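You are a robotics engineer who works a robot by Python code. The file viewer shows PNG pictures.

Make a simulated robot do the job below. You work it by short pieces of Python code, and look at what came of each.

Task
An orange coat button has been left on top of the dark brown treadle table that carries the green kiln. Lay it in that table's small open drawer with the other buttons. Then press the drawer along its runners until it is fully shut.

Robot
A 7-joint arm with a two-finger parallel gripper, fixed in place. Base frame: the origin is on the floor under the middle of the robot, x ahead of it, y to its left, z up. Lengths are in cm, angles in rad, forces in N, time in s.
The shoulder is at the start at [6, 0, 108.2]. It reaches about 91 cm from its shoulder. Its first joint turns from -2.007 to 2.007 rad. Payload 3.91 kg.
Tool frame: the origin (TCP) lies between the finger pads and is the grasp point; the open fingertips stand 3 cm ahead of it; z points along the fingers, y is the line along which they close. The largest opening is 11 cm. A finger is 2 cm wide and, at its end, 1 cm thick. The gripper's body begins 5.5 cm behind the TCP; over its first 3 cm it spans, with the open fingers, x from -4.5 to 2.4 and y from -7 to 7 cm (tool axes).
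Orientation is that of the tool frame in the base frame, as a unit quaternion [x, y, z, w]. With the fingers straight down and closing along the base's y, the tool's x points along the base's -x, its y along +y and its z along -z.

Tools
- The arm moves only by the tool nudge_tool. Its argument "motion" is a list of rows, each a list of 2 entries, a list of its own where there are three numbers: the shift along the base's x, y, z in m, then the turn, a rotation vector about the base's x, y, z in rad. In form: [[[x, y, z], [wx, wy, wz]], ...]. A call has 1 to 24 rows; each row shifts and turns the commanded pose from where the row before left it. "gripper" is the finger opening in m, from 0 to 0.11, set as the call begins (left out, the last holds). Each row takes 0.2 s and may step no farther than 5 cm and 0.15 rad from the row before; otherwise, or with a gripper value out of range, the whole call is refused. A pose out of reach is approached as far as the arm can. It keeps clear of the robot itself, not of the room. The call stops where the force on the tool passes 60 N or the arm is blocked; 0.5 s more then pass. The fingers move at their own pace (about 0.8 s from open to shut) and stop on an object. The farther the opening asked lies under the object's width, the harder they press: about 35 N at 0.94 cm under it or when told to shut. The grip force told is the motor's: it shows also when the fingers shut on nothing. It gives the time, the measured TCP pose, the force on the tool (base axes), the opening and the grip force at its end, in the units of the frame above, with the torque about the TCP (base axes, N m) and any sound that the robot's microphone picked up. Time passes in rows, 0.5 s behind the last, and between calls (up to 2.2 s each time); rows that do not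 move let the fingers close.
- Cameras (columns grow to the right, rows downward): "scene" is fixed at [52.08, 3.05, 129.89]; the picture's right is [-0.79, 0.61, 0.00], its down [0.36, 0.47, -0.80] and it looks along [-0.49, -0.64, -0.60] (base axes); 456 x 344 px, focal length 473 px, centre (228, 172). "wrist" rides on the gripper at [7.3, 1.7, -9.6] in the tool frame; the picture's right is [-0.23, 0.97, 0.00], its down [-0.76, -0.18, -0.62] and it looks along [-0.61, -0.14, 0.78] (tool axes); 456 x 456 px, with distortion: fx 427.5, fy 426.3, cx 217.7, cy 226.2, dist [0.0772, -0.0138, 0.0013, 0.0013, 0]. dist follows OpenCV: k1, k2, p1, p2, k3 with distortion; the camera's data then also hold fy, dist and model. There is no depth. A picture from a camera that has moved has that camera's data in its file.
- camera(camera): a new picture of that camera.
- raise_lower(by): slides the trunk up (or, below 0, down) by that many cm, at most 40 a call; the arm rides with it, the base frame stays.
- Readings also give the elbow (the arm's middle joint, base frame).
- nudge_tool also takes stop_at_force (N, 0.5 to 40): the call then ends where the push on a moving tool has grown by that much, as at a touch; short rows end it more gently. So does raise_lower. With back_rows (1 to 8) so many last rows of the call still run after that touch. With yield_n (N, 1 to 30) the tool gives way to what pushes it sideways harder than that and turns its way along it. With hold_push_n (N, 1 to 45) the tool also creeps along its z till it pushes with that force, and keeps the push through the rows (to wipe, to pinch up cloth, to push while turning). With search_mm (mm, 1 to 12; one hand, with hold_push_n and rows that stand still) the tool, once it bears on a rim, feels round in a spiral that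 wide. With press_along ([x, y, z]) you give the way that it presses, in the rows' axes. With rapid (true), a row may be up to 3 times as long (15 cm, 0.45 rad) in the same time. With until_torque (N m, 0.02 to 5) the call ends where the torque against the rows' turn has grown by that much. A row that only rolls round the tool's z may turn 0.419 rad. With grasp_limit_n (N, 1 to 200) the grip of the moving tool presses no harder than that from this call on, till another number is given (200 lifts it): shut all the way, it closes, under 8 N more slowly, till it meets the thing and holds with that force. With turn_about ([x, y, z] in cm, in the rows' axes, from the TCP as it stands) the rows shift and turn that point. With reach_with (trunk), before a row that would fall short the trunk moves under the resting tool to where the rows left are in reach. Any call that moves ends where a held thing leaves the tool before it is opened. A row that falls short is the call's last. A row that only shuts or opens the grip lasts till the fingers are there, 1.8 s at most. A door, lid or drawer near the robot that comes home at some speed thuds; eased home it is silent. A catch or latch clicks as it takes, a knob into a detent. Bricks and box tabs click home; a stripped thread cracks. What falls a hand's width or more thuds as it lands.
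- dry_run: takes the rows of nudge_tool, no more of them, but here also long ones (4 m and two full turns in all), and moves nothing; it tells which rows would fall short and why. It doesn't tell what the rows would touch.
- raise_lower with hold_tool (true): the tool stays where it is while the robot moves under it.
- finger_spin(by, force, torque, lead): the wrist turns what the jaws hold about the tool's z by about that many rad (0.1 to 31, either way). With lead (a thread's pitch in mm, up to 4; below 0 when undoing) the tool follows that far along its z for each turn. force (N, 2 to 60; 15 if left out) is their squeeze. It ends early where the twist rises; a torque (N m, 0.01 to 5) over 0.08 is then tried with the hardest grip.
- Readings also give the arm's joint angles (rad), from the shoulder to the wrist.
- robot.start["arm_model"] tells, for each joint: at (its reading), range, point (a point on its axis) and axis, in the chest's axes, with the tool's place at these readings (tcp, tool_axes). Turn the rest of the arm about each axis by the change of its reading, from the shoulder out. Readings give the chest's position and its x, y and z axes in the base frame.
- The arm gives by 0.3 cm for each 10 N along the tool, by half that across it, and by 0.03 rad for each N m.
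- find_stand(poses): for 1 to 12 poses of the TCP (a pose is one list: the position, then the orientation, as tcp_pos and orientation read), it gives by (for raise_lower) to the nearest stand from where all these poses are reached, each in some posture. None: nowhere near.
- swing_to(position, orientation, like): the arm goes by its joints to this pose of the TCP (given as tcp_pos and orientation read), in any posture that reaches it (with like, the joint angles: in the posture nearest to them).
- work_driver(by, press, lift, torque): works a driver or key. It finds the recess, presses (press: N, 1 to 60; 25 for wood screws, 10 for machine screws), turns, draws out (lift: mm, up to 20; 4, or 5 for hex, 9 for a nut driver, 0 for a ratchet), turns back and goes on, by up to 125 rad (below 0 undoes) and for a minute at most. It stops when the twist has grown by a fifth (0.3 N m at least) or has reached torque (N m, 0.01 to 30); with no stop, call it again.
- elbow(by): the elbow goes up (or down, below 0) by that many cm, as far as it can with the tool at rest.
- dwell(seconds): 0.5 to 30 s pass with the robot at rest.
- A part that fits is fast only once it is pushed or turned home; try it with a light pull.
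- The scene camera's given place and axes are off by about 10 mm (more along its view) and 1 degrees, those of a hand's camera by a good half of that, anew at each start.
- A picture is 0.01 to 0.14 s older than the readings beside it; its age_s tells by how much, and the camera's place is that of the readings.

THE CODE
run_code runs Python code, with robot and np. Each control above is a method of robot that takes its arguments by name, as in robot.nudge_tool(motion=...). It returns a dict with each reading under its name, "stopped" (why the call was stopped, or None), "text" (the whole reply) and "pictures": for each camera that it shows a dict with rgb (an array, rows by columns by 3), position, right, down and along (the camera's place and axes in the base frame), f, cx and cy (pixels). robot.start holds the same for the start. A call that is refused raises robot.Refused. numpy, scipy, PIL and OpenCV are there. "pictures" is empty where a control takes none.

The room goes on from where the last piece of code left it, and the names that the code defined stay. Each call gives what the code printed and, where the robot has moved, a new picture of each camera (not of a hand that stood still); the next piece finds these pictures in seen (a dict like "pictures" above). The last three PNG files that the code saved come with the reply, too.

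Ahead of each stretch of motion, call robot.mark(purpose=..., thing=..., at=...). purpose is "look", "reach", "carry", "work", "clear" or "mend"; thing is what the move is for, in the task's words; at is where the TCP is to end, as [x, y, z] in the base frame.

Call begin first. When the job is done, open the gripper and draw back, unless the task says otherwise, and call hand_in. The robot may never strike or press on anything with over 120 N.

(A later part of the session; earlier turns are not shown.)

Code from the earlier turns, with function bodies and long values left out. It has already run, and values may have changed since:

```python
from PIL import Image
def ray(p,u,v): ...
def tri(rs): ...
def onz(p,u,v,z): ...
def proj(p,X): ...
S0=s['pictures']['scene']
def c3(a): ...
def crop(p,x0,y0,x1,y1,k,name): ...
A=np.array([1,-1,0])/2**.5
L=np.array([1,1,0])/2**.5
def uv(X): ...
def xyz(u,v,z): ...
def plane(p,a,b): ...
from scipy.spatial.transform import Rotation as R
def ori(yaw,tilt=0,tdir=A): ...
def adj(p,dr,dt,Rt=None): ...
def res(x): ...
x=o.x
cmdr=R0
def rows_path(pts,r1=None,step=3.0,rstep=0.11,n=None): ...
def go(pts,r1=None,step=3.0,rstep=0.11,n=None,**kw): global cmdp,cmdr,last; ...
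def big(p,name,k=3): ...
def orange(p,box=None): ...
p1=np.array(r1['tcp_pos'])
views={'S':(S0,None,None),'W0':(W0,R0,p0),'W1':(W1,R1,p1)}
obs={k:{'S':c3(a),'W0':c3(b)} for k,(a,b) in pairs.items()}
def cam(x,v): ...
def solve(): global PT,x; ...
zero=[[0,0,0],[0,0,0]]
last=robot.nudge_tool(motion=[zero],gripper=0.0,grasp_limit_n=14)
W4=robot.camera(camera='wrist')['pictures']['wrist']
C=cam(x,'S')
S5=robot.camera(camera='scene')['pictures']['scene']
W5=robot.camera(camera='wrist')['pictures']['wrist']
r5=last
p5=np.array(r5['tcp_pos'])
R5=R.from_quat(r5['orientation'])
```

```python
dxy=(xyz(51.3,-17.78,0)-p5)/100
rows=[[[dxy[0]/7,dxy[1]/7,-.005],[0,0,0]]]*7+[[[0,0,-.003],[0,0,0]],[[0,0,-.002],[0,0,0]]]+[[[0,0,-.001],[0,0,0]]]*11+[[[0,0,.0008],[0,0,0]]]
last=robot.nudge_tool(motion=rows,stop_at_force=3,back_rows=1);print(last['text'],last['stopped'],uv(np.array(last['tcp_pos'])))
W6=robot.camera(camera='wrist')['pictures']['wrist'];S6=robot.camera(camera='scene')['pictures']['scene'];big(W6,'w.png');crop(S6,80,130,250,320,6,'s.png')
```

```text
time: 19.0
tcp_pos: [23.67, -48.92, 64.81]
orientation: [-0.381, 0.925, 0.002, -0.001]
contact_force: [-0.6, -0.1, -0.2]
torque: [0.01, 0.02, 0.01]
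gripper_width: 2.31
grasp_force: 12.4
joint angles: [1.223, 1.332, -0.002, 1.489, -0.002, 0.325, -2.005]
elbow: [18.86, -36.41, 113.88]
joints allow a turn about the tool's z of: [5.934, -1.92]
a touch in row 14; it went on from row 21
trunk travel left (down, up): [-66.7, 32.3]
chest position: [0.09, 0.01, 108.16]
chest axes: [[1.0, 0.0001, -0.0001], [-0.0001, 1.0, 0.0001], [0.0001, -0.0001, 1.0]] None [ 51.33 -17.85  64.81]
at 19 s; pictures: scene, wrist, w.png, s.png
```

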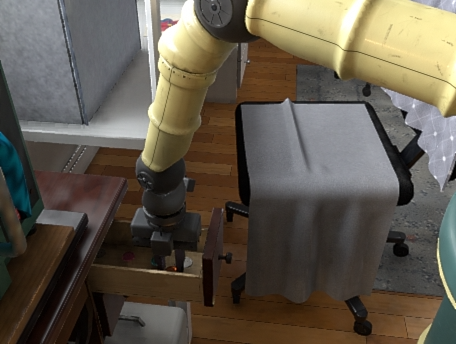

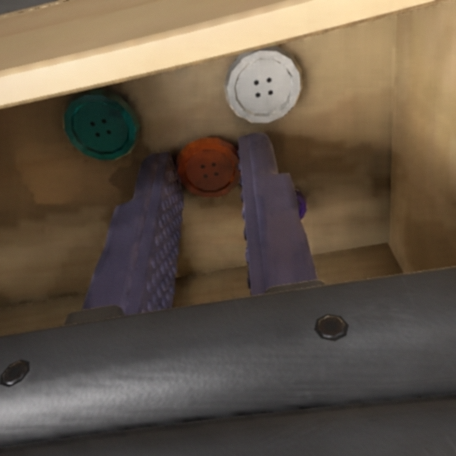

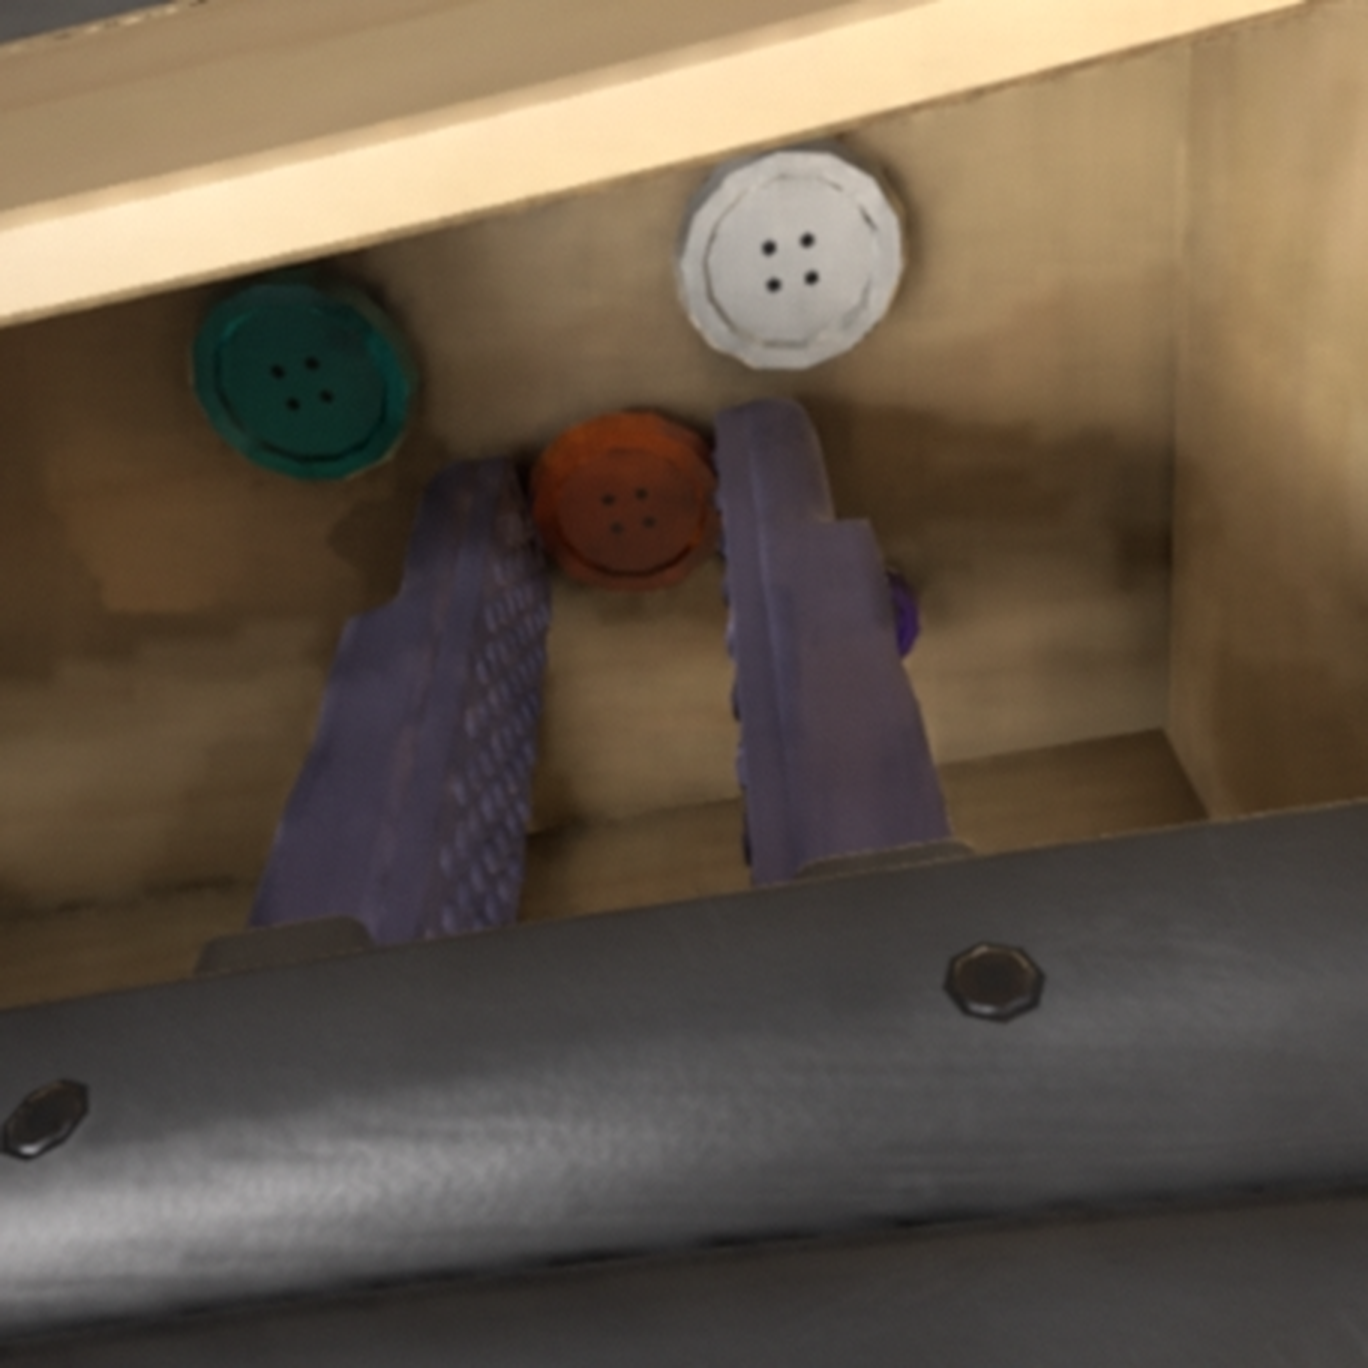

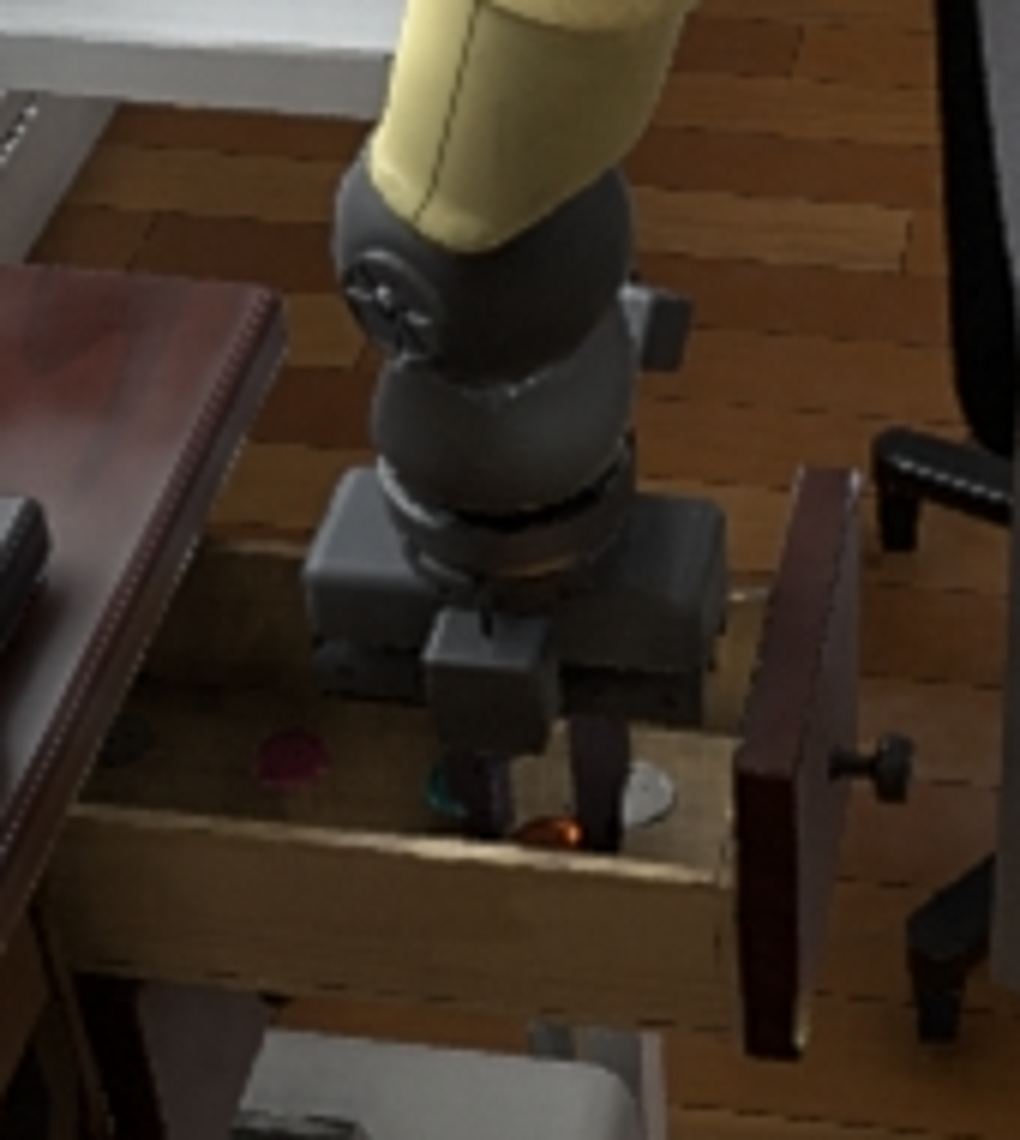

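```python
cmdp=np.array(last['tcp_pos'])
T=xyz(51.0,-17.9,77.5)
robot.mark(purpose='clear',thing='orange coat button',at=[float(a) for a in T])
rows,pp=rows_path([T],step=2.8)
last=robot.nudge_tool(motion=[zero]*3+rows,gripper=0.03);print(last['text'],last['stopped'],uv(np.array(last['tcp_pos'])))
cmdp=T.copy() if not last['stopped'] else np.array(last['tcp_pos'])
W7=robot.camera(camera='wrist')['pictures']['wrist'];S7=robot.camera(camera='scene')['pictures']['scene'];big(W7,'w.png');crop(S7,70,190,250,344,7,'s.png')
C=cam(x,'S')
def onv(p,px,v):
    o,d=ray(p,*px);t=(v-o@L)/(d@L);return uv(o+t*d)
def b7(a,b):return (70+(a+.5)/7-.5,190+(b+.5)/7-.5)
print('lower drawer',onv(C,b7(292,1020),-12.1),onv(C,b7(228,735),-12.1),onv(C,b7(160,720),-12.1))
print('knob face',onv(C,b7(1135,478),-18.1))
```

```text
time: 21.6
tcp_pos: [23.45, -48.64, 77.62]
orientation: [-0.382, 0.924, 0.001, -0.001]
contact_force: [-0.3, -0.5, -0.3]
torque: [0.01, -0.02, 0.01]
gripper_width: 3.03
grasp_force: 0.0
joint angles: [1.234, 1.035, 0.01, 1.676, -0.028, 0.433, -1.986]
elbow: [17.79, -33.16, 124.82]
joints allow a turn about the tool's z of: [5.934, -1.92]
trunk travel left (down, up): [-66.7, 32.3]
chest position: [0.09, 0.02, 108.16]
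chest axes: [[1.0, 0.0001, 0.0], [-0.0001, 1.0, 0.0], [0.0, 0.0, 1.0]] None [ 50.98 -17.81  77.62]
lower drawer [ 62.52 -12.1   48.25] [ 62.45 -12.1   60.56] [ 64.19 -12.1   60.86]
knob face [ 40.06 -18.1   66.86]
at 22 s; pictures: scene, wrist, w.png, s.png
```

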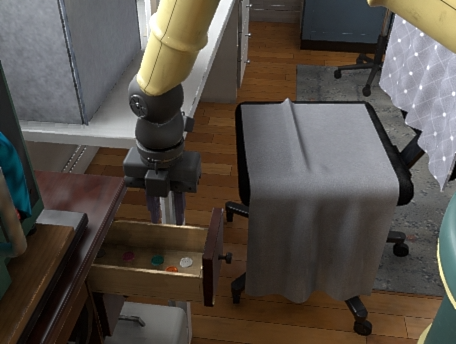

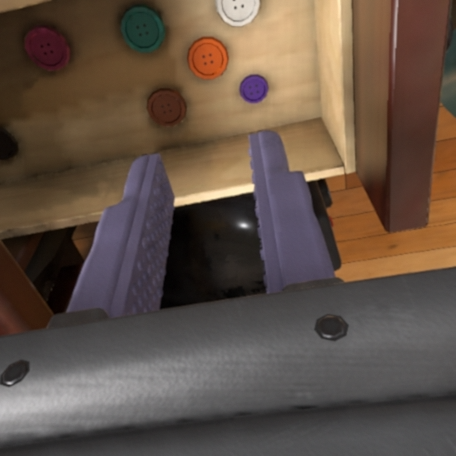

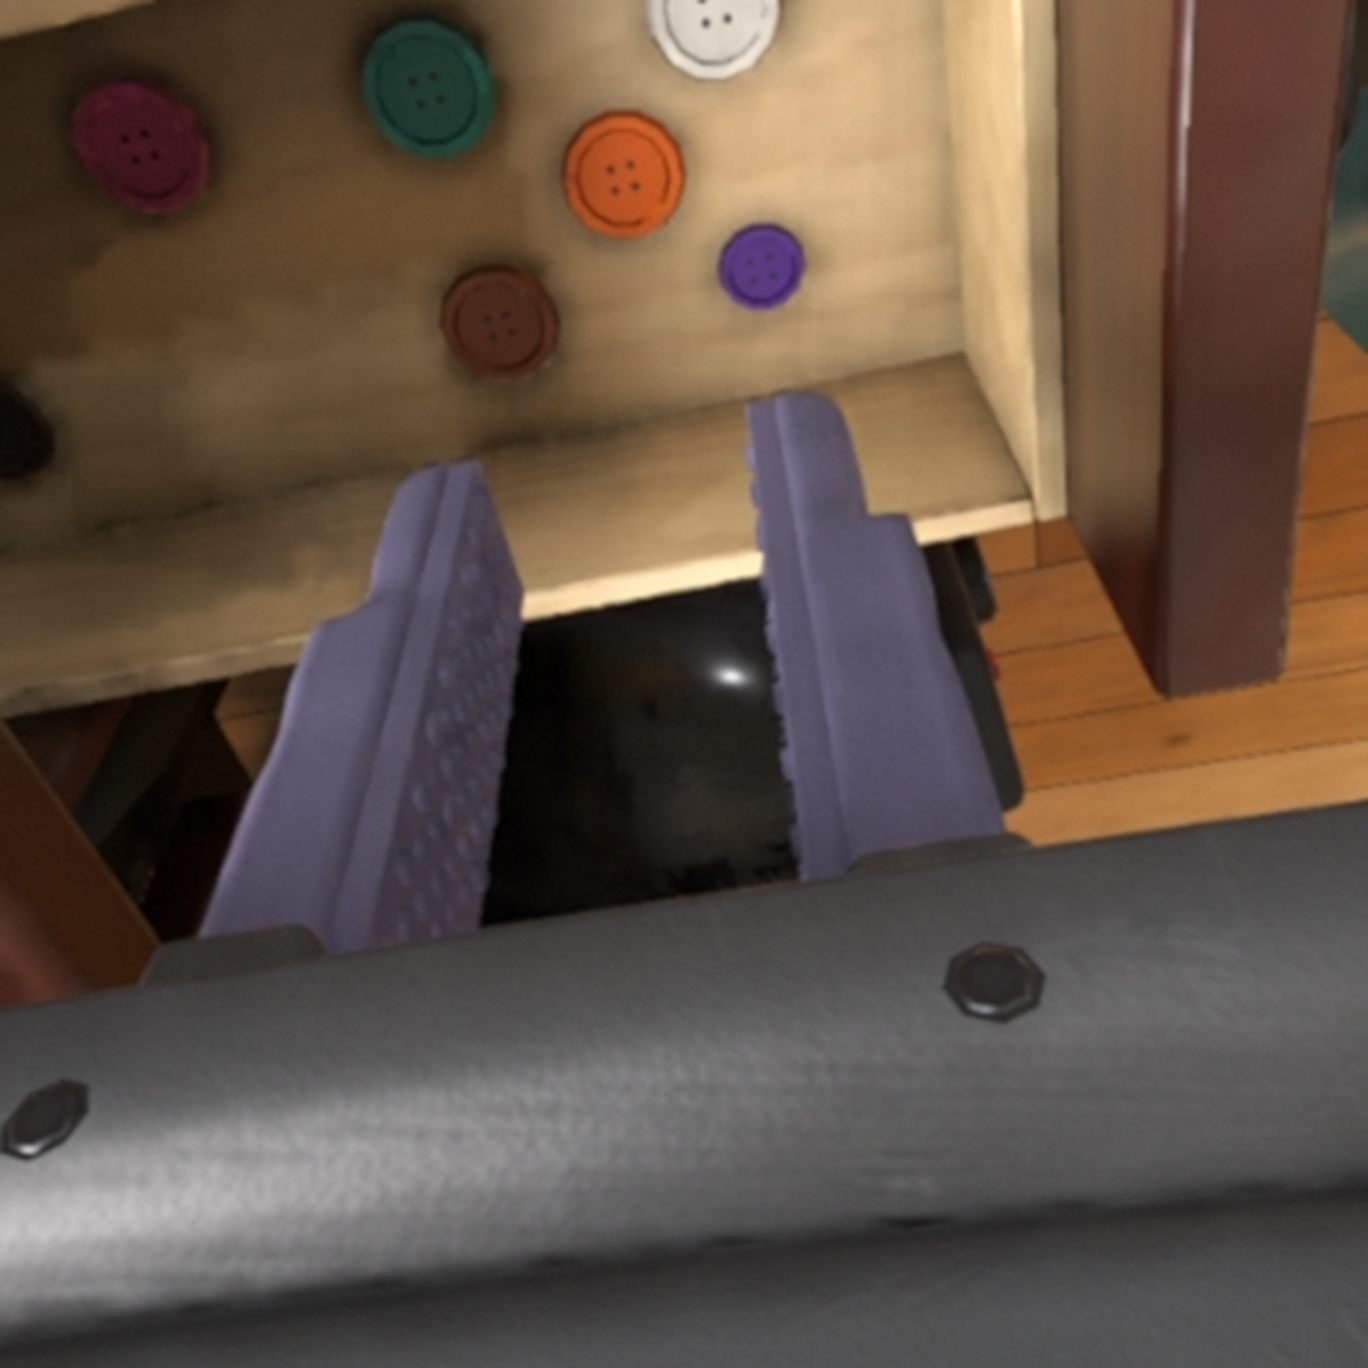

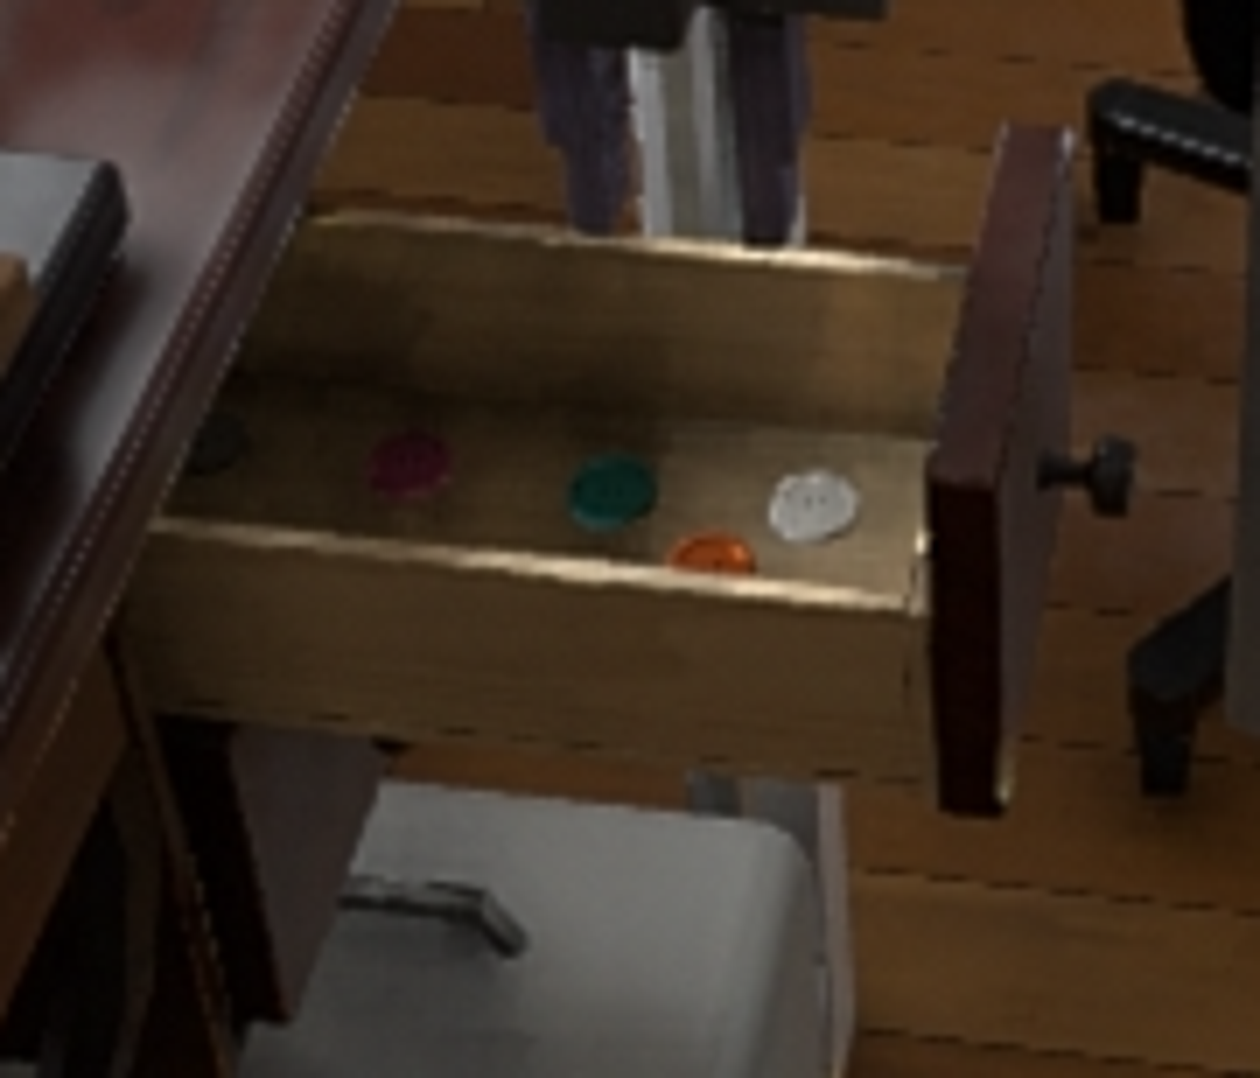

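```python
Rp=ori(45,50);T=xyz(35.7,-18.1,68.2)
way=[xyz(45,-18,78.8),xyz(35.5,-18.1,78.3),T]
rows,pp=rows_path(way,Rp,step=2.8)
# clearance of fingers/body to the drawer front and knob, in the u-z plane
toolpts=np.array([[0,y,z] for y in(-2.6,0,2.6) for z in(3,0,-3,-5.5)]+[[0,y,z] for y in(-5.8,5.8) for z in(-5.5,-10)])
r=cmdr;cl=[]
for i,row in enumerate(rows):
    r=R.from_rotvec(row[1])*r;tp=toolpts.copy()
    if i>4: tp[:12,1]*=.5
    q=np.array([uv(pp[i+1]+a) for a in r.apply(tp)])
    def db(u0,u1,z0,z1):return np.hypot(np.maximum(0,np.maximum(u0-q[:,0],q[:,0]-u1)),np.maximum(0,np.maximum(z0-q[:,2],q[:,2]-z1))).min()
    cl.append(min(db(42.5,44.2,61,73.1),db(40,42.5,66,68.1)))
print(np.array(cl))
d=robot.dry_run(motion=rows+[[list(A*.225),[0,0,0]]])['text'];print(d)
if 'every row' in d and min(cl)>0.9:
    robot.mark(purpose='reach',thing='small open drawer',at=[float(a) for a in T])
    go(way,Rp,step=2.8,gripper=0.0)
    W8=robot.camera(camera='wrist')['pictures']['wrist'];S8=robot.camera(camera='scene')['pictures']['scene'];r8=last;big(W8,'w.png');crop(S8,170,170,350,330,7,'s.png')
```

```text
[4.11 3.29 2.27 1.94 2.12 2.82 3.54 3.84 3.93 2.45 1.36 1.19 1.17]
every row is in reach
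time: 24.6
tcp_pos: [12.49, -38.04, 68.08]
orientation: [-0.347, 0.837, -0.39, 0.163]
contact_force: [0.2, -0.6, 0.3]
torque: [0.04, 0.02, -0.01]
gripper_width: 0.0
grasp_force: 3.0
joint angles: [1.763, 1.419, 0.019, 2.224, -0.738, -1.194, -2.019]
elbow: [-1.46, -38.61, 110.35]
joints allow a turn about the tool's z of: [5.236, -2.094]
trunk travel left (down, up): [-66.7, 32.3]
chest position: [0.09, 0.02, 108.17]
chest axes: [[1.0, 0.0, -0.0001], [0.0, 1.0, 0.0], [0.0001, 0.0, 1.0]]
stopped None uv [ 35.73 -18.07  68.08]
at 25 s; pictures: scene, wrist, w.png, s.png
```

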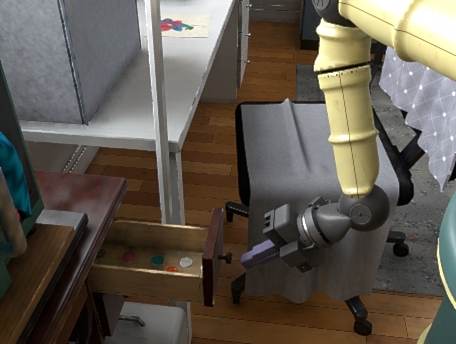

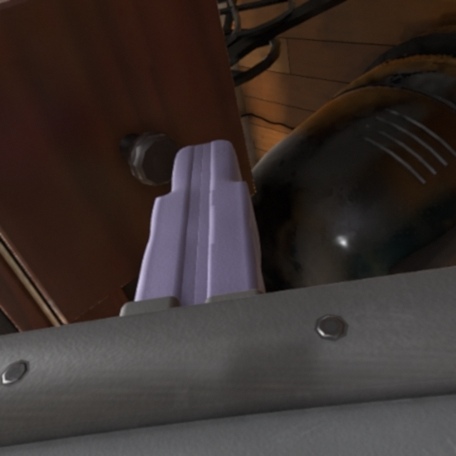

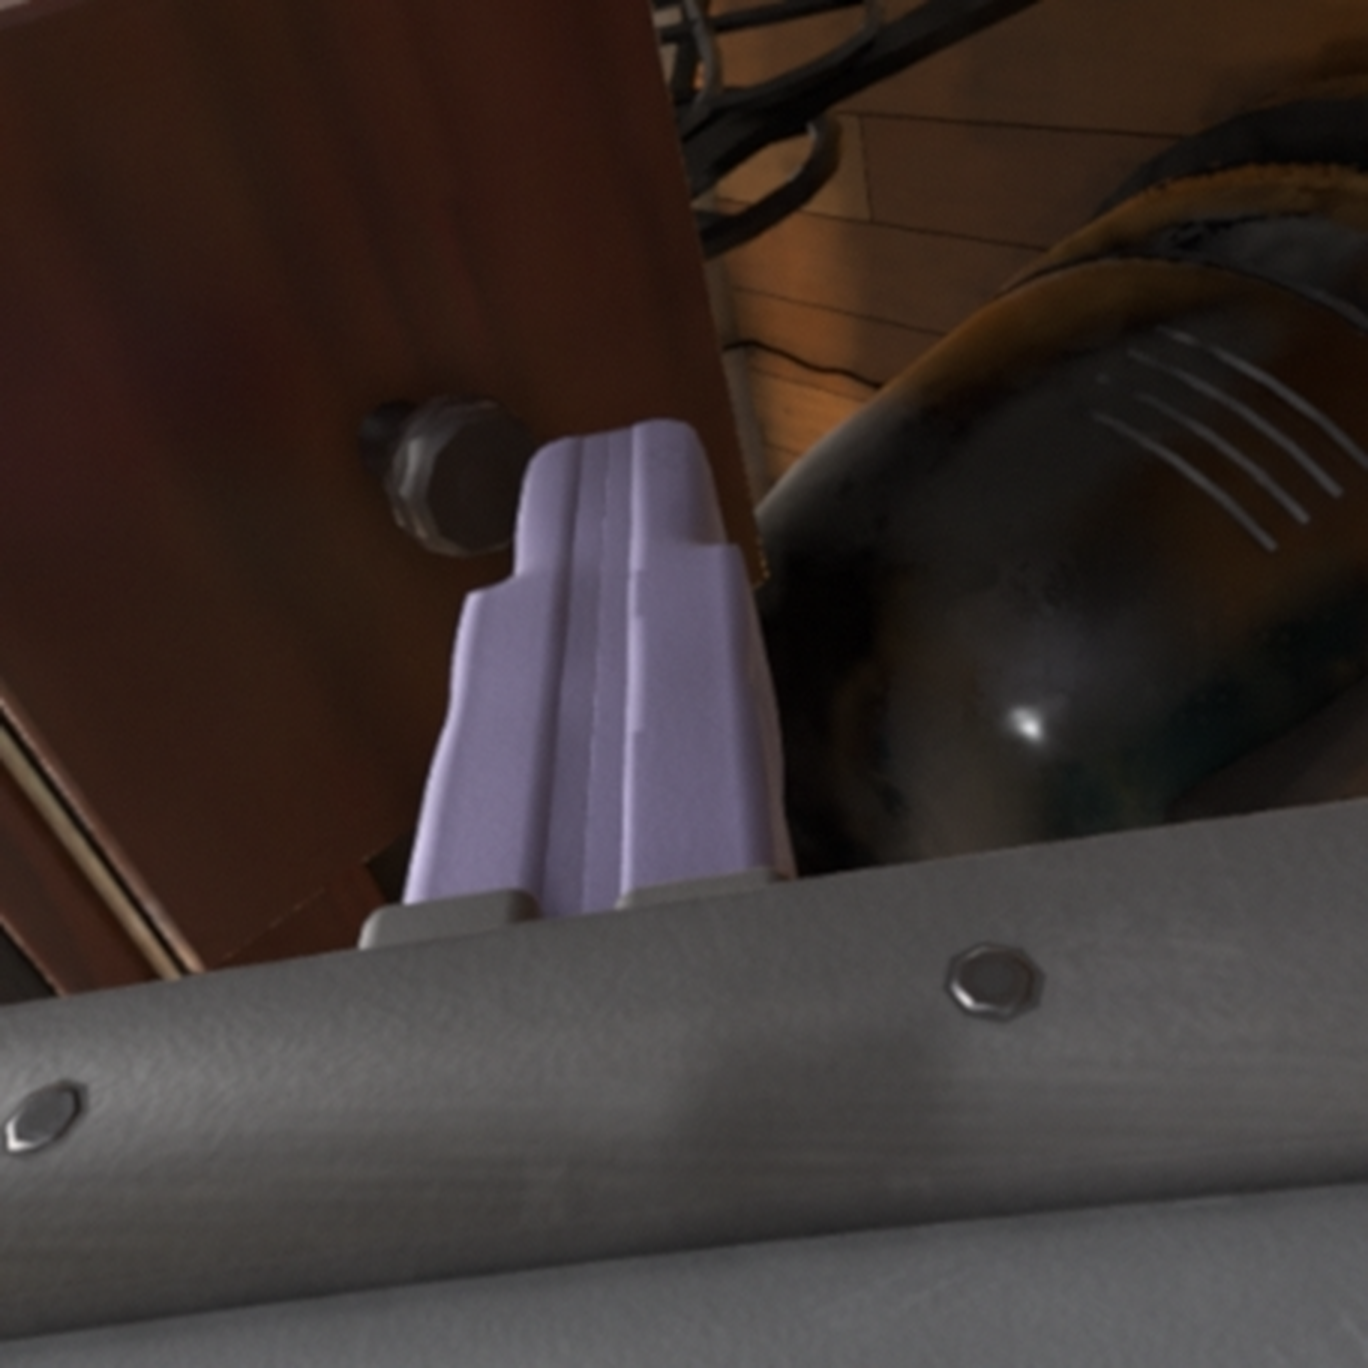

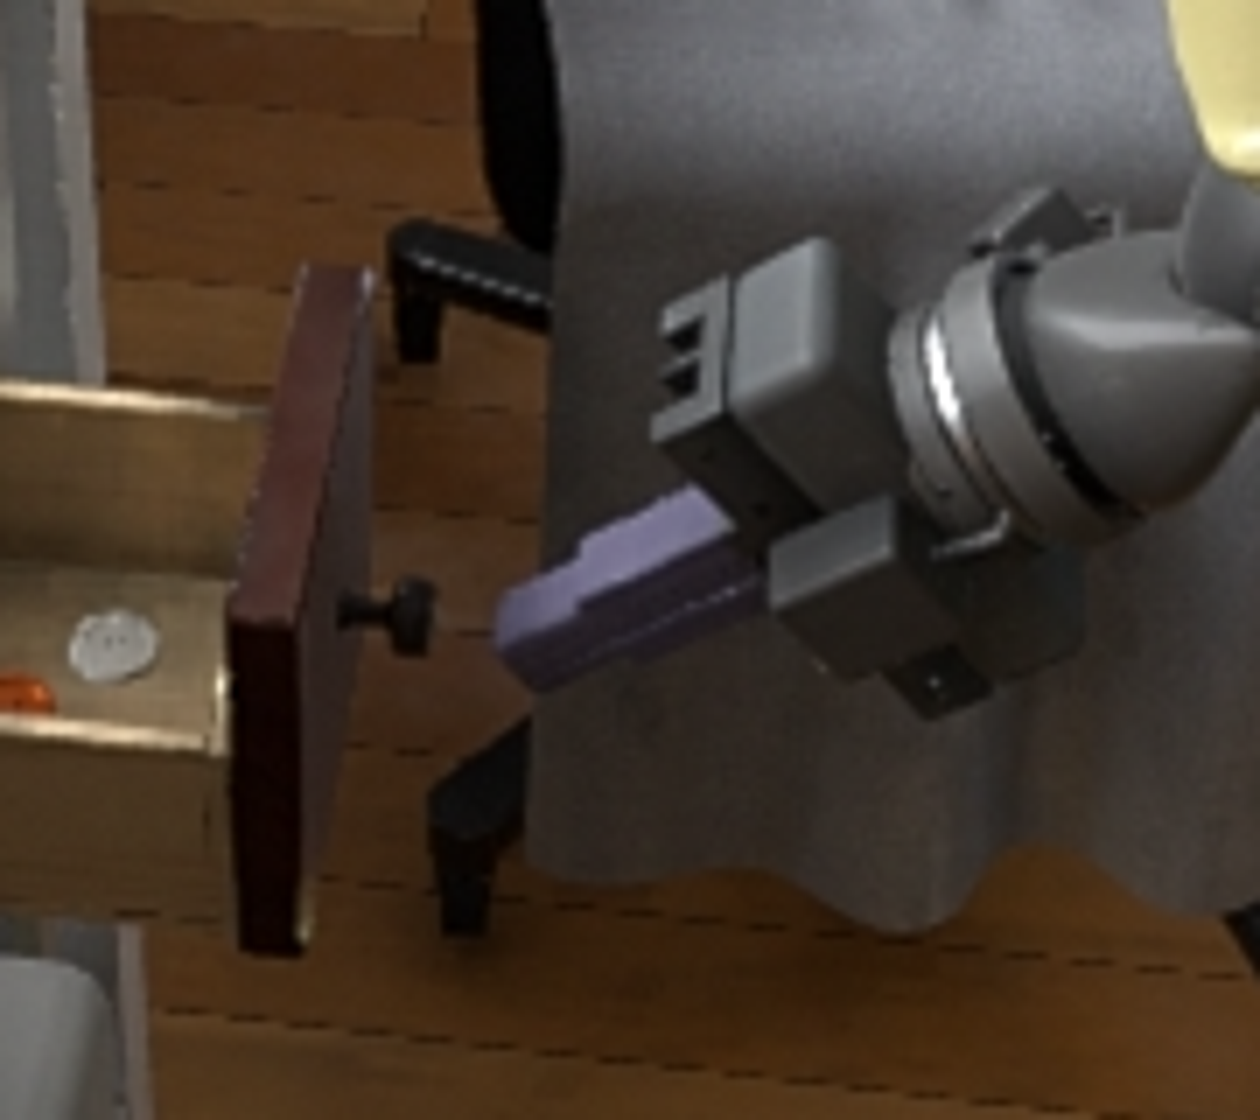

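```python
p8=np.array(r8['tcp_pos']);R8=R.from_quat(r8['orientation'])
views['W8']=(W8,R8,p8);C8=cam(x,'W8');CS=cam(x,'S')
K_,e=tri([ray(C8,*c3((482,483))),ray(CS,*b7(1132,478))]);print(uv(K_),e)
print('tip edge',uv(p8+R8.apply([0,-.85,2.85])))
print('corner',uv(tri([ray(C8,*c3((200,965))),ray(CS,*b7(992,487))])[0]))
C7=adj(W7,x[6:9],x[9:12],R5)
print([uv(onz(C7,*c3(p),68.2)) for p in[(10,717),(280,667),(530,619),(760,577),(1035,524)]])
C6=adj(W6,x[6:9],x[9:12],R5)
print([uv(onz(C6,*c3(p),68.2)) for p in[(5,327),(700,155),(1290,5)]])
```

```text
[ 40.1  -18.03  66.85] [0.07, 0.07]
tip edge [ 38.46 -18.06  66.9 ]
corner [ 42.65 -11.94  72.72]
[array([ 64.9 , -12.34,  68.2 ]), array([ 59.35, -12.33,  68.2 ]), array([ 54.37, -12.35,  68.2 ]), array([ 49.99, -12.32,  68.2 ]), array([ 45.07, -12.33,  68.2 ])]
[array([ 53.4 , -23.43,  68.2 ]), array([ 49.45, -23.49,  68.2 ]), array([ 46.59, -23.49,  68.2 ])]
at 25 s; pictures: none, as the robot has not moved
```

```python
robot.mark(purpose='work',thing='small open drawer',at=[float(a) for a in xyz(57.4,-18.1,68.2)])
steps=[.4,.5,.5,.4]+[4.7]*4+[.35,.25]+[.15]*11
print(35.7+np.cumsum(steps))
rows=[[[float(a) for a in A*d/100],[0,0,0]] for d in steps]
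last=robot.nudge_tool(motion=rows,stop_at_force=15);print(last['text'],last['stopped'],uv(np.array(last['tcp_pos'])),uv(np.array(last['contact_force'])))
W9=robot.camera(camera='wrist')['pictures']['wrist'];S9=robot.camera(camera='scene')['pictures']['scene'];r9=last;big(W9,'w.png');crop(S9,70,190,250,344,7,'s.png')
```

```text
[36.1  36.6  37.1  37.5  42.2  46.9  51.6  56.3  56.65 56.9  57.05 57.2
 57.35 57.5  57.65 57.8  57.95 58.1  58.25 58.4  58.55]
time: 36.0
tcp_pos: [27.8, -53.24, 68.11]
orientation: [-0.347, 0.84, -0.384, 0.162]
contact_force: [-3.5, 3.6, 1.3]
torque: [0.02, 0.0, -0.01]
gripper_width: 0.0
grasp_force: 2.7
joint angles: [1.447, 1.367, 0.155, 1.745, -0.529, -0.75, -1.717]
elbow: [11.36, -38.05, 112.35]
joints allow a turn about the tool's z of: [5.934, -2.618]
trunk travel left (down, up): [-66.5, 32.5]
chest position: [-0.01, 0.06, 107.95]
chest axes: [[1.0, 0.0, 0.0002], [0.0, 1.0, -0.0002], [-0.0002, 0.0002, 1.0]]
heard: thud
stopped in row 21: the force on the tool changed by as much as was asked; the commanded pose now lies on the row's line, as far along as the tool got stopped in row 21: the force on the tool changed by as much as was asked; the commanded pose now lies on the row's line, as far along as the tool got [ 57.3  -17.99  68.11] [-5.02  0.07  1.3 ]
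at 36 s; pictures: scene, wrist, w.png, s.png
```

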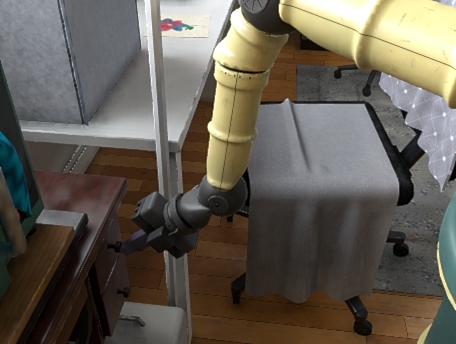

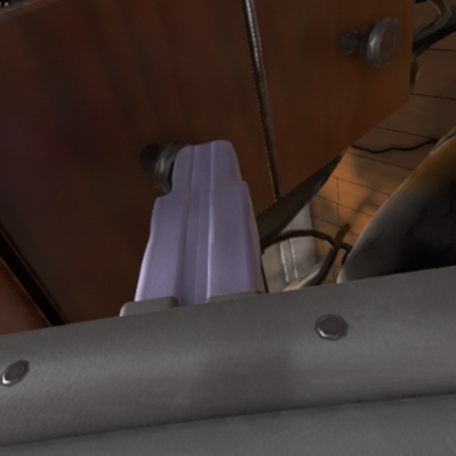

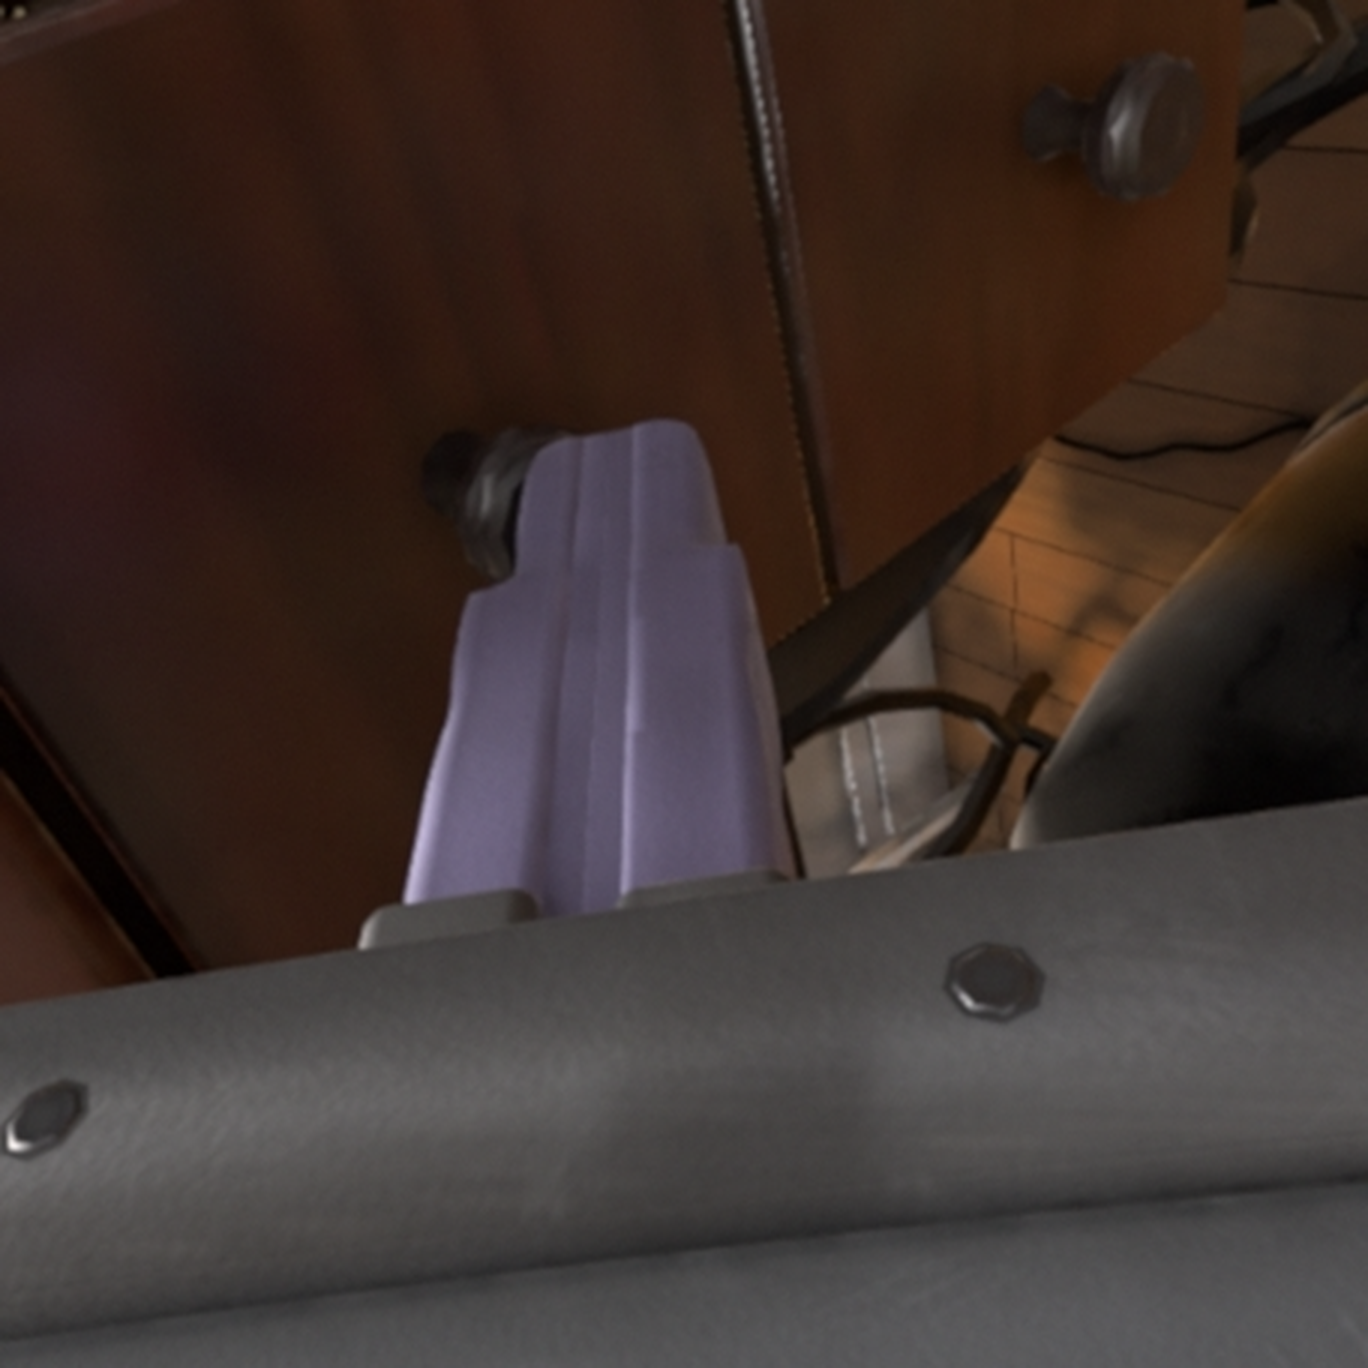

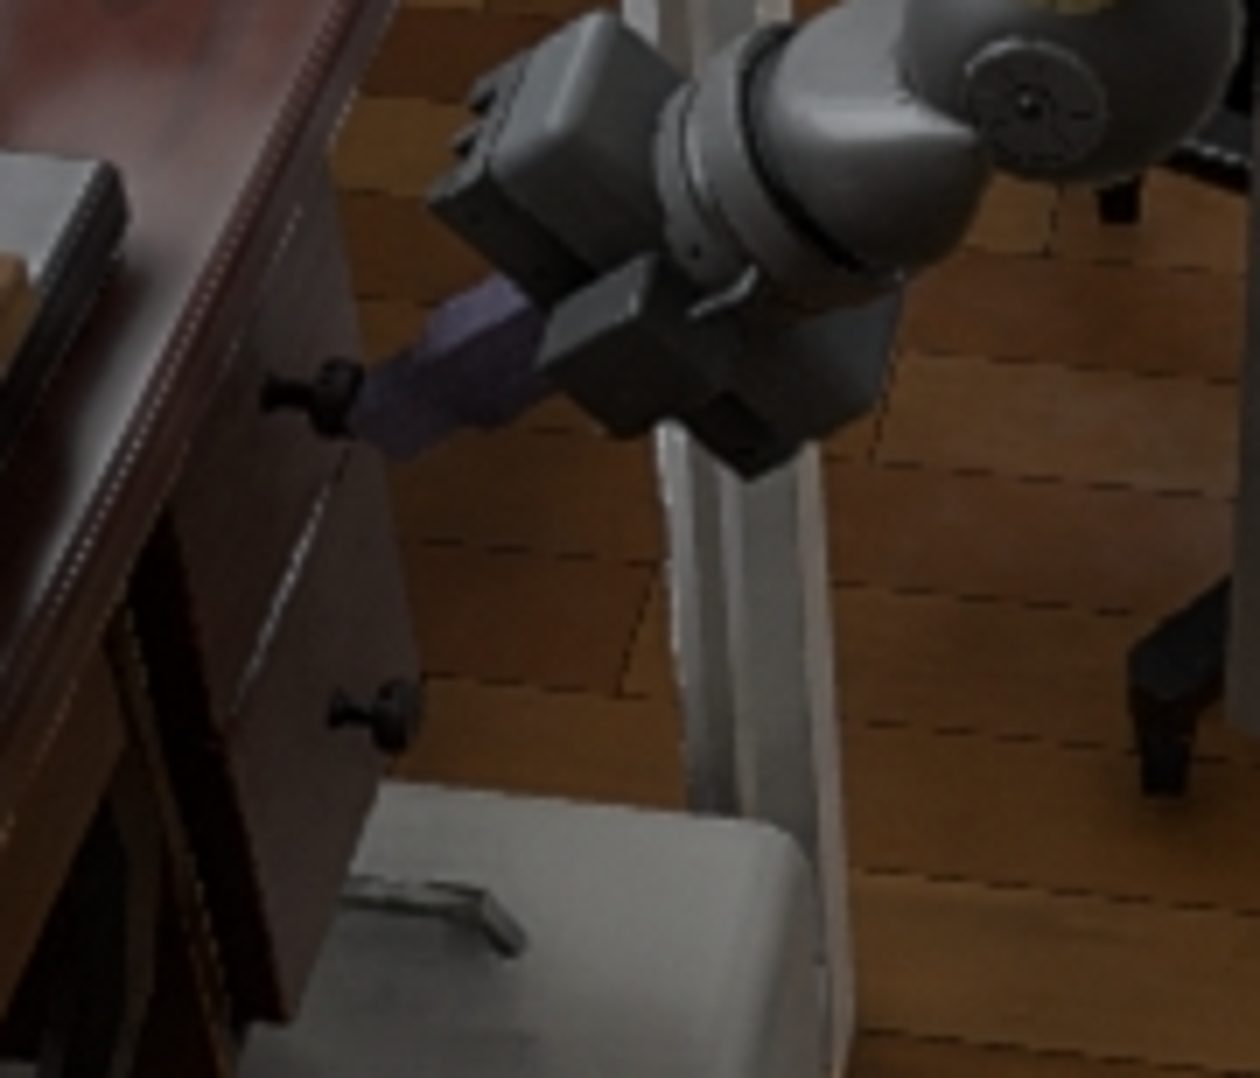

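```python
cmdp=np.array(last['tcp_pos']);T=xyz(44,-18,76)
robot.mark(purpose='clear',thing='small open drawer',at=[float(a) for a in T])
last=robot.nudge_tool(motion=[[[float(a) for a in xyz(-d,0,h)/100],[0,0,0]] for d,h in((.8,0),(1.7,.4),(2.0,1.0))])
cmdp=np.array(last['tcp_pos'])
go([T],step=3.2,gripper=0.08)
WF=robot.camera(camera='wrist')['pictures']['wrist'];SF=robot.camera(camera='scene')['pictures']['scene']
big(WF,'w.png',2)
Image.fromarray(np.hstack([S0['rgb'],SF['rgb']])).resize((1824,688),Image.LANCZOS).save('s.png')
im=(255*(SF['rgb'][200:344,70:160]/255.)**.5).astype(np.uint8);Image.fromarray(im).resize((720,1152),Image.BICUBIC).save('a.png')
```

```text
time: 38.5
tcp_pos: [18.61, -43.74, 76.13]
orientation: [-0.347, 0.838, -0.39, 0.159]
contact_force: [0.1, -0.6, -0.4]
torque: [0.02, 0.03, -0.04]
gripper_width: 7.98
grasp_force: 0.0
joint angles: [1.588, 1.159, 0.07, 2.244, -0.607, -1.031, -1.84]
elbow: [5.65, -37.03, 120.42]
joints allow a turn about the tool's z of: [5.236, -2.618]
trunk travel left (down, up): [-66.5, 32.5]
chest position: [-0.07, 0.02, 108.12]
chest axes: [[1.0, 0.0, -0.0001], [0.0, 1.0, 0.0001], [0.0001, -0.0001, 1.0]]
stopped None uv [ 44.09 -17.77  76.13]
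at 38 s; pictures: scene, wrist, w.png, s.png, a.png
```

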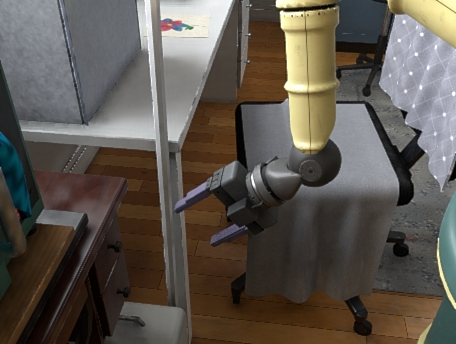

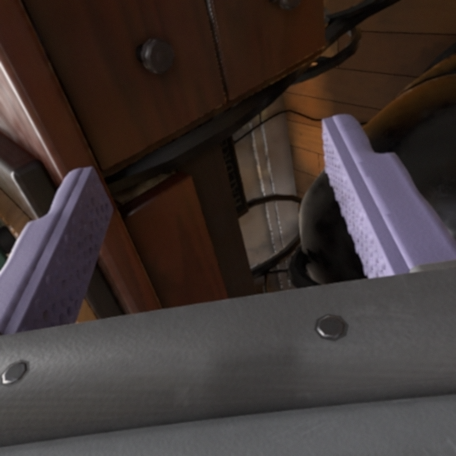

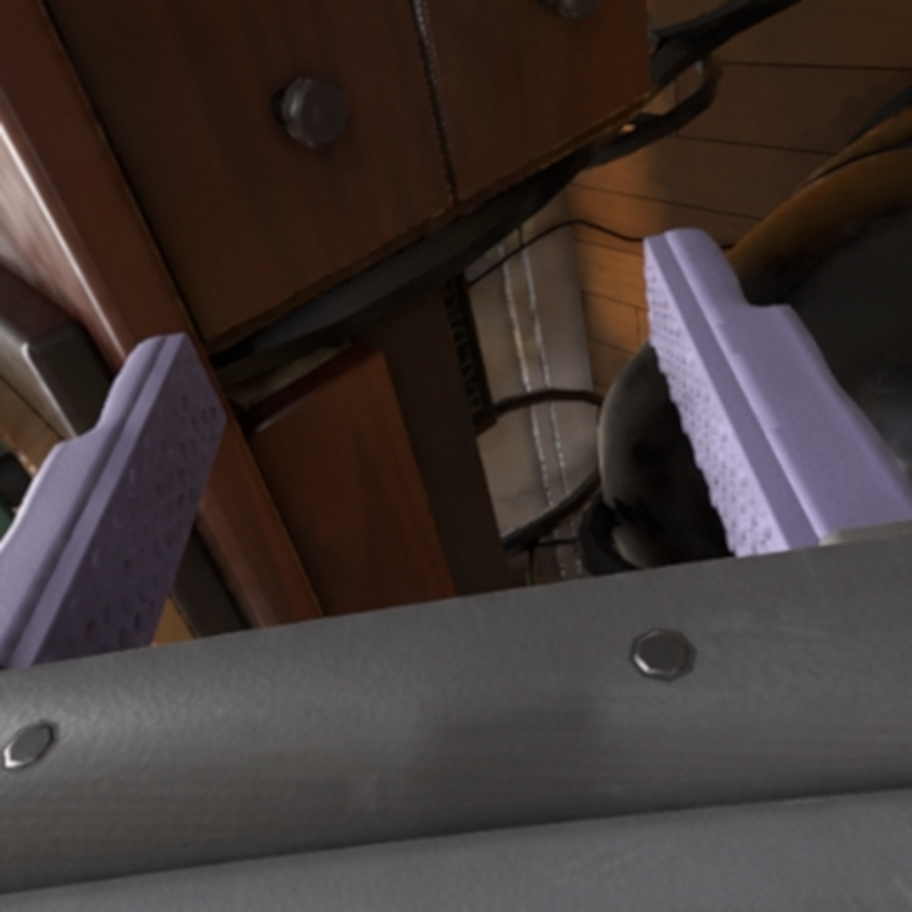

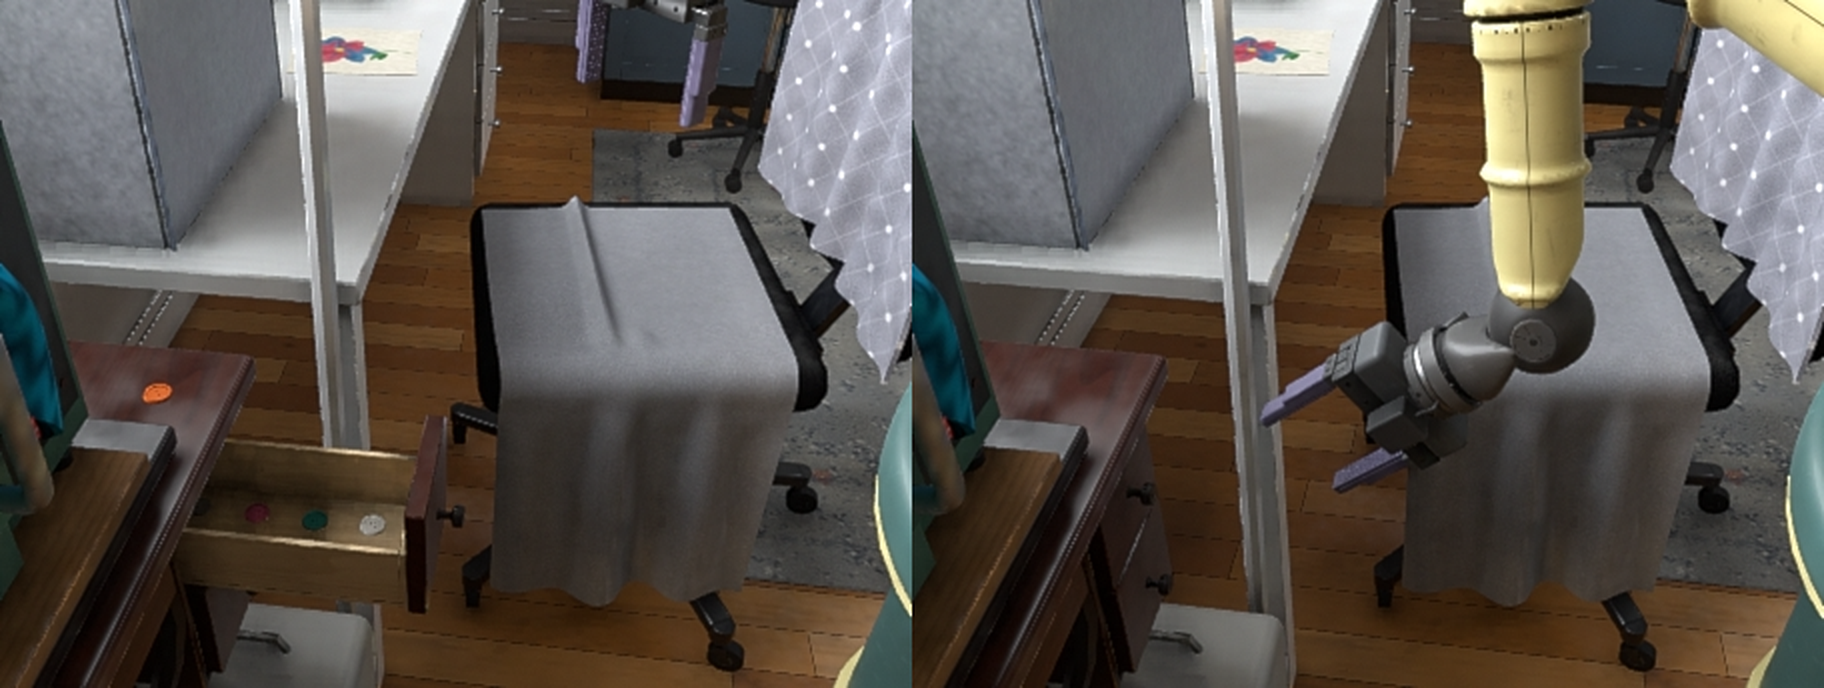

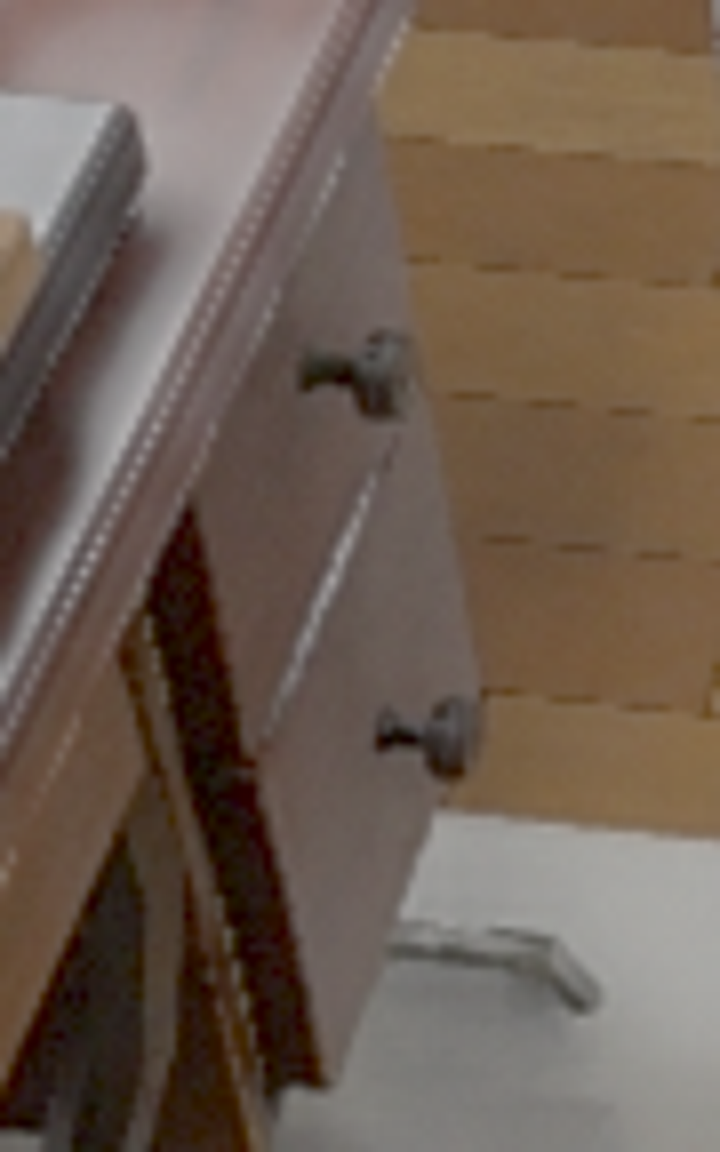

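Request:
hand_in()

```text
Handed in.
```

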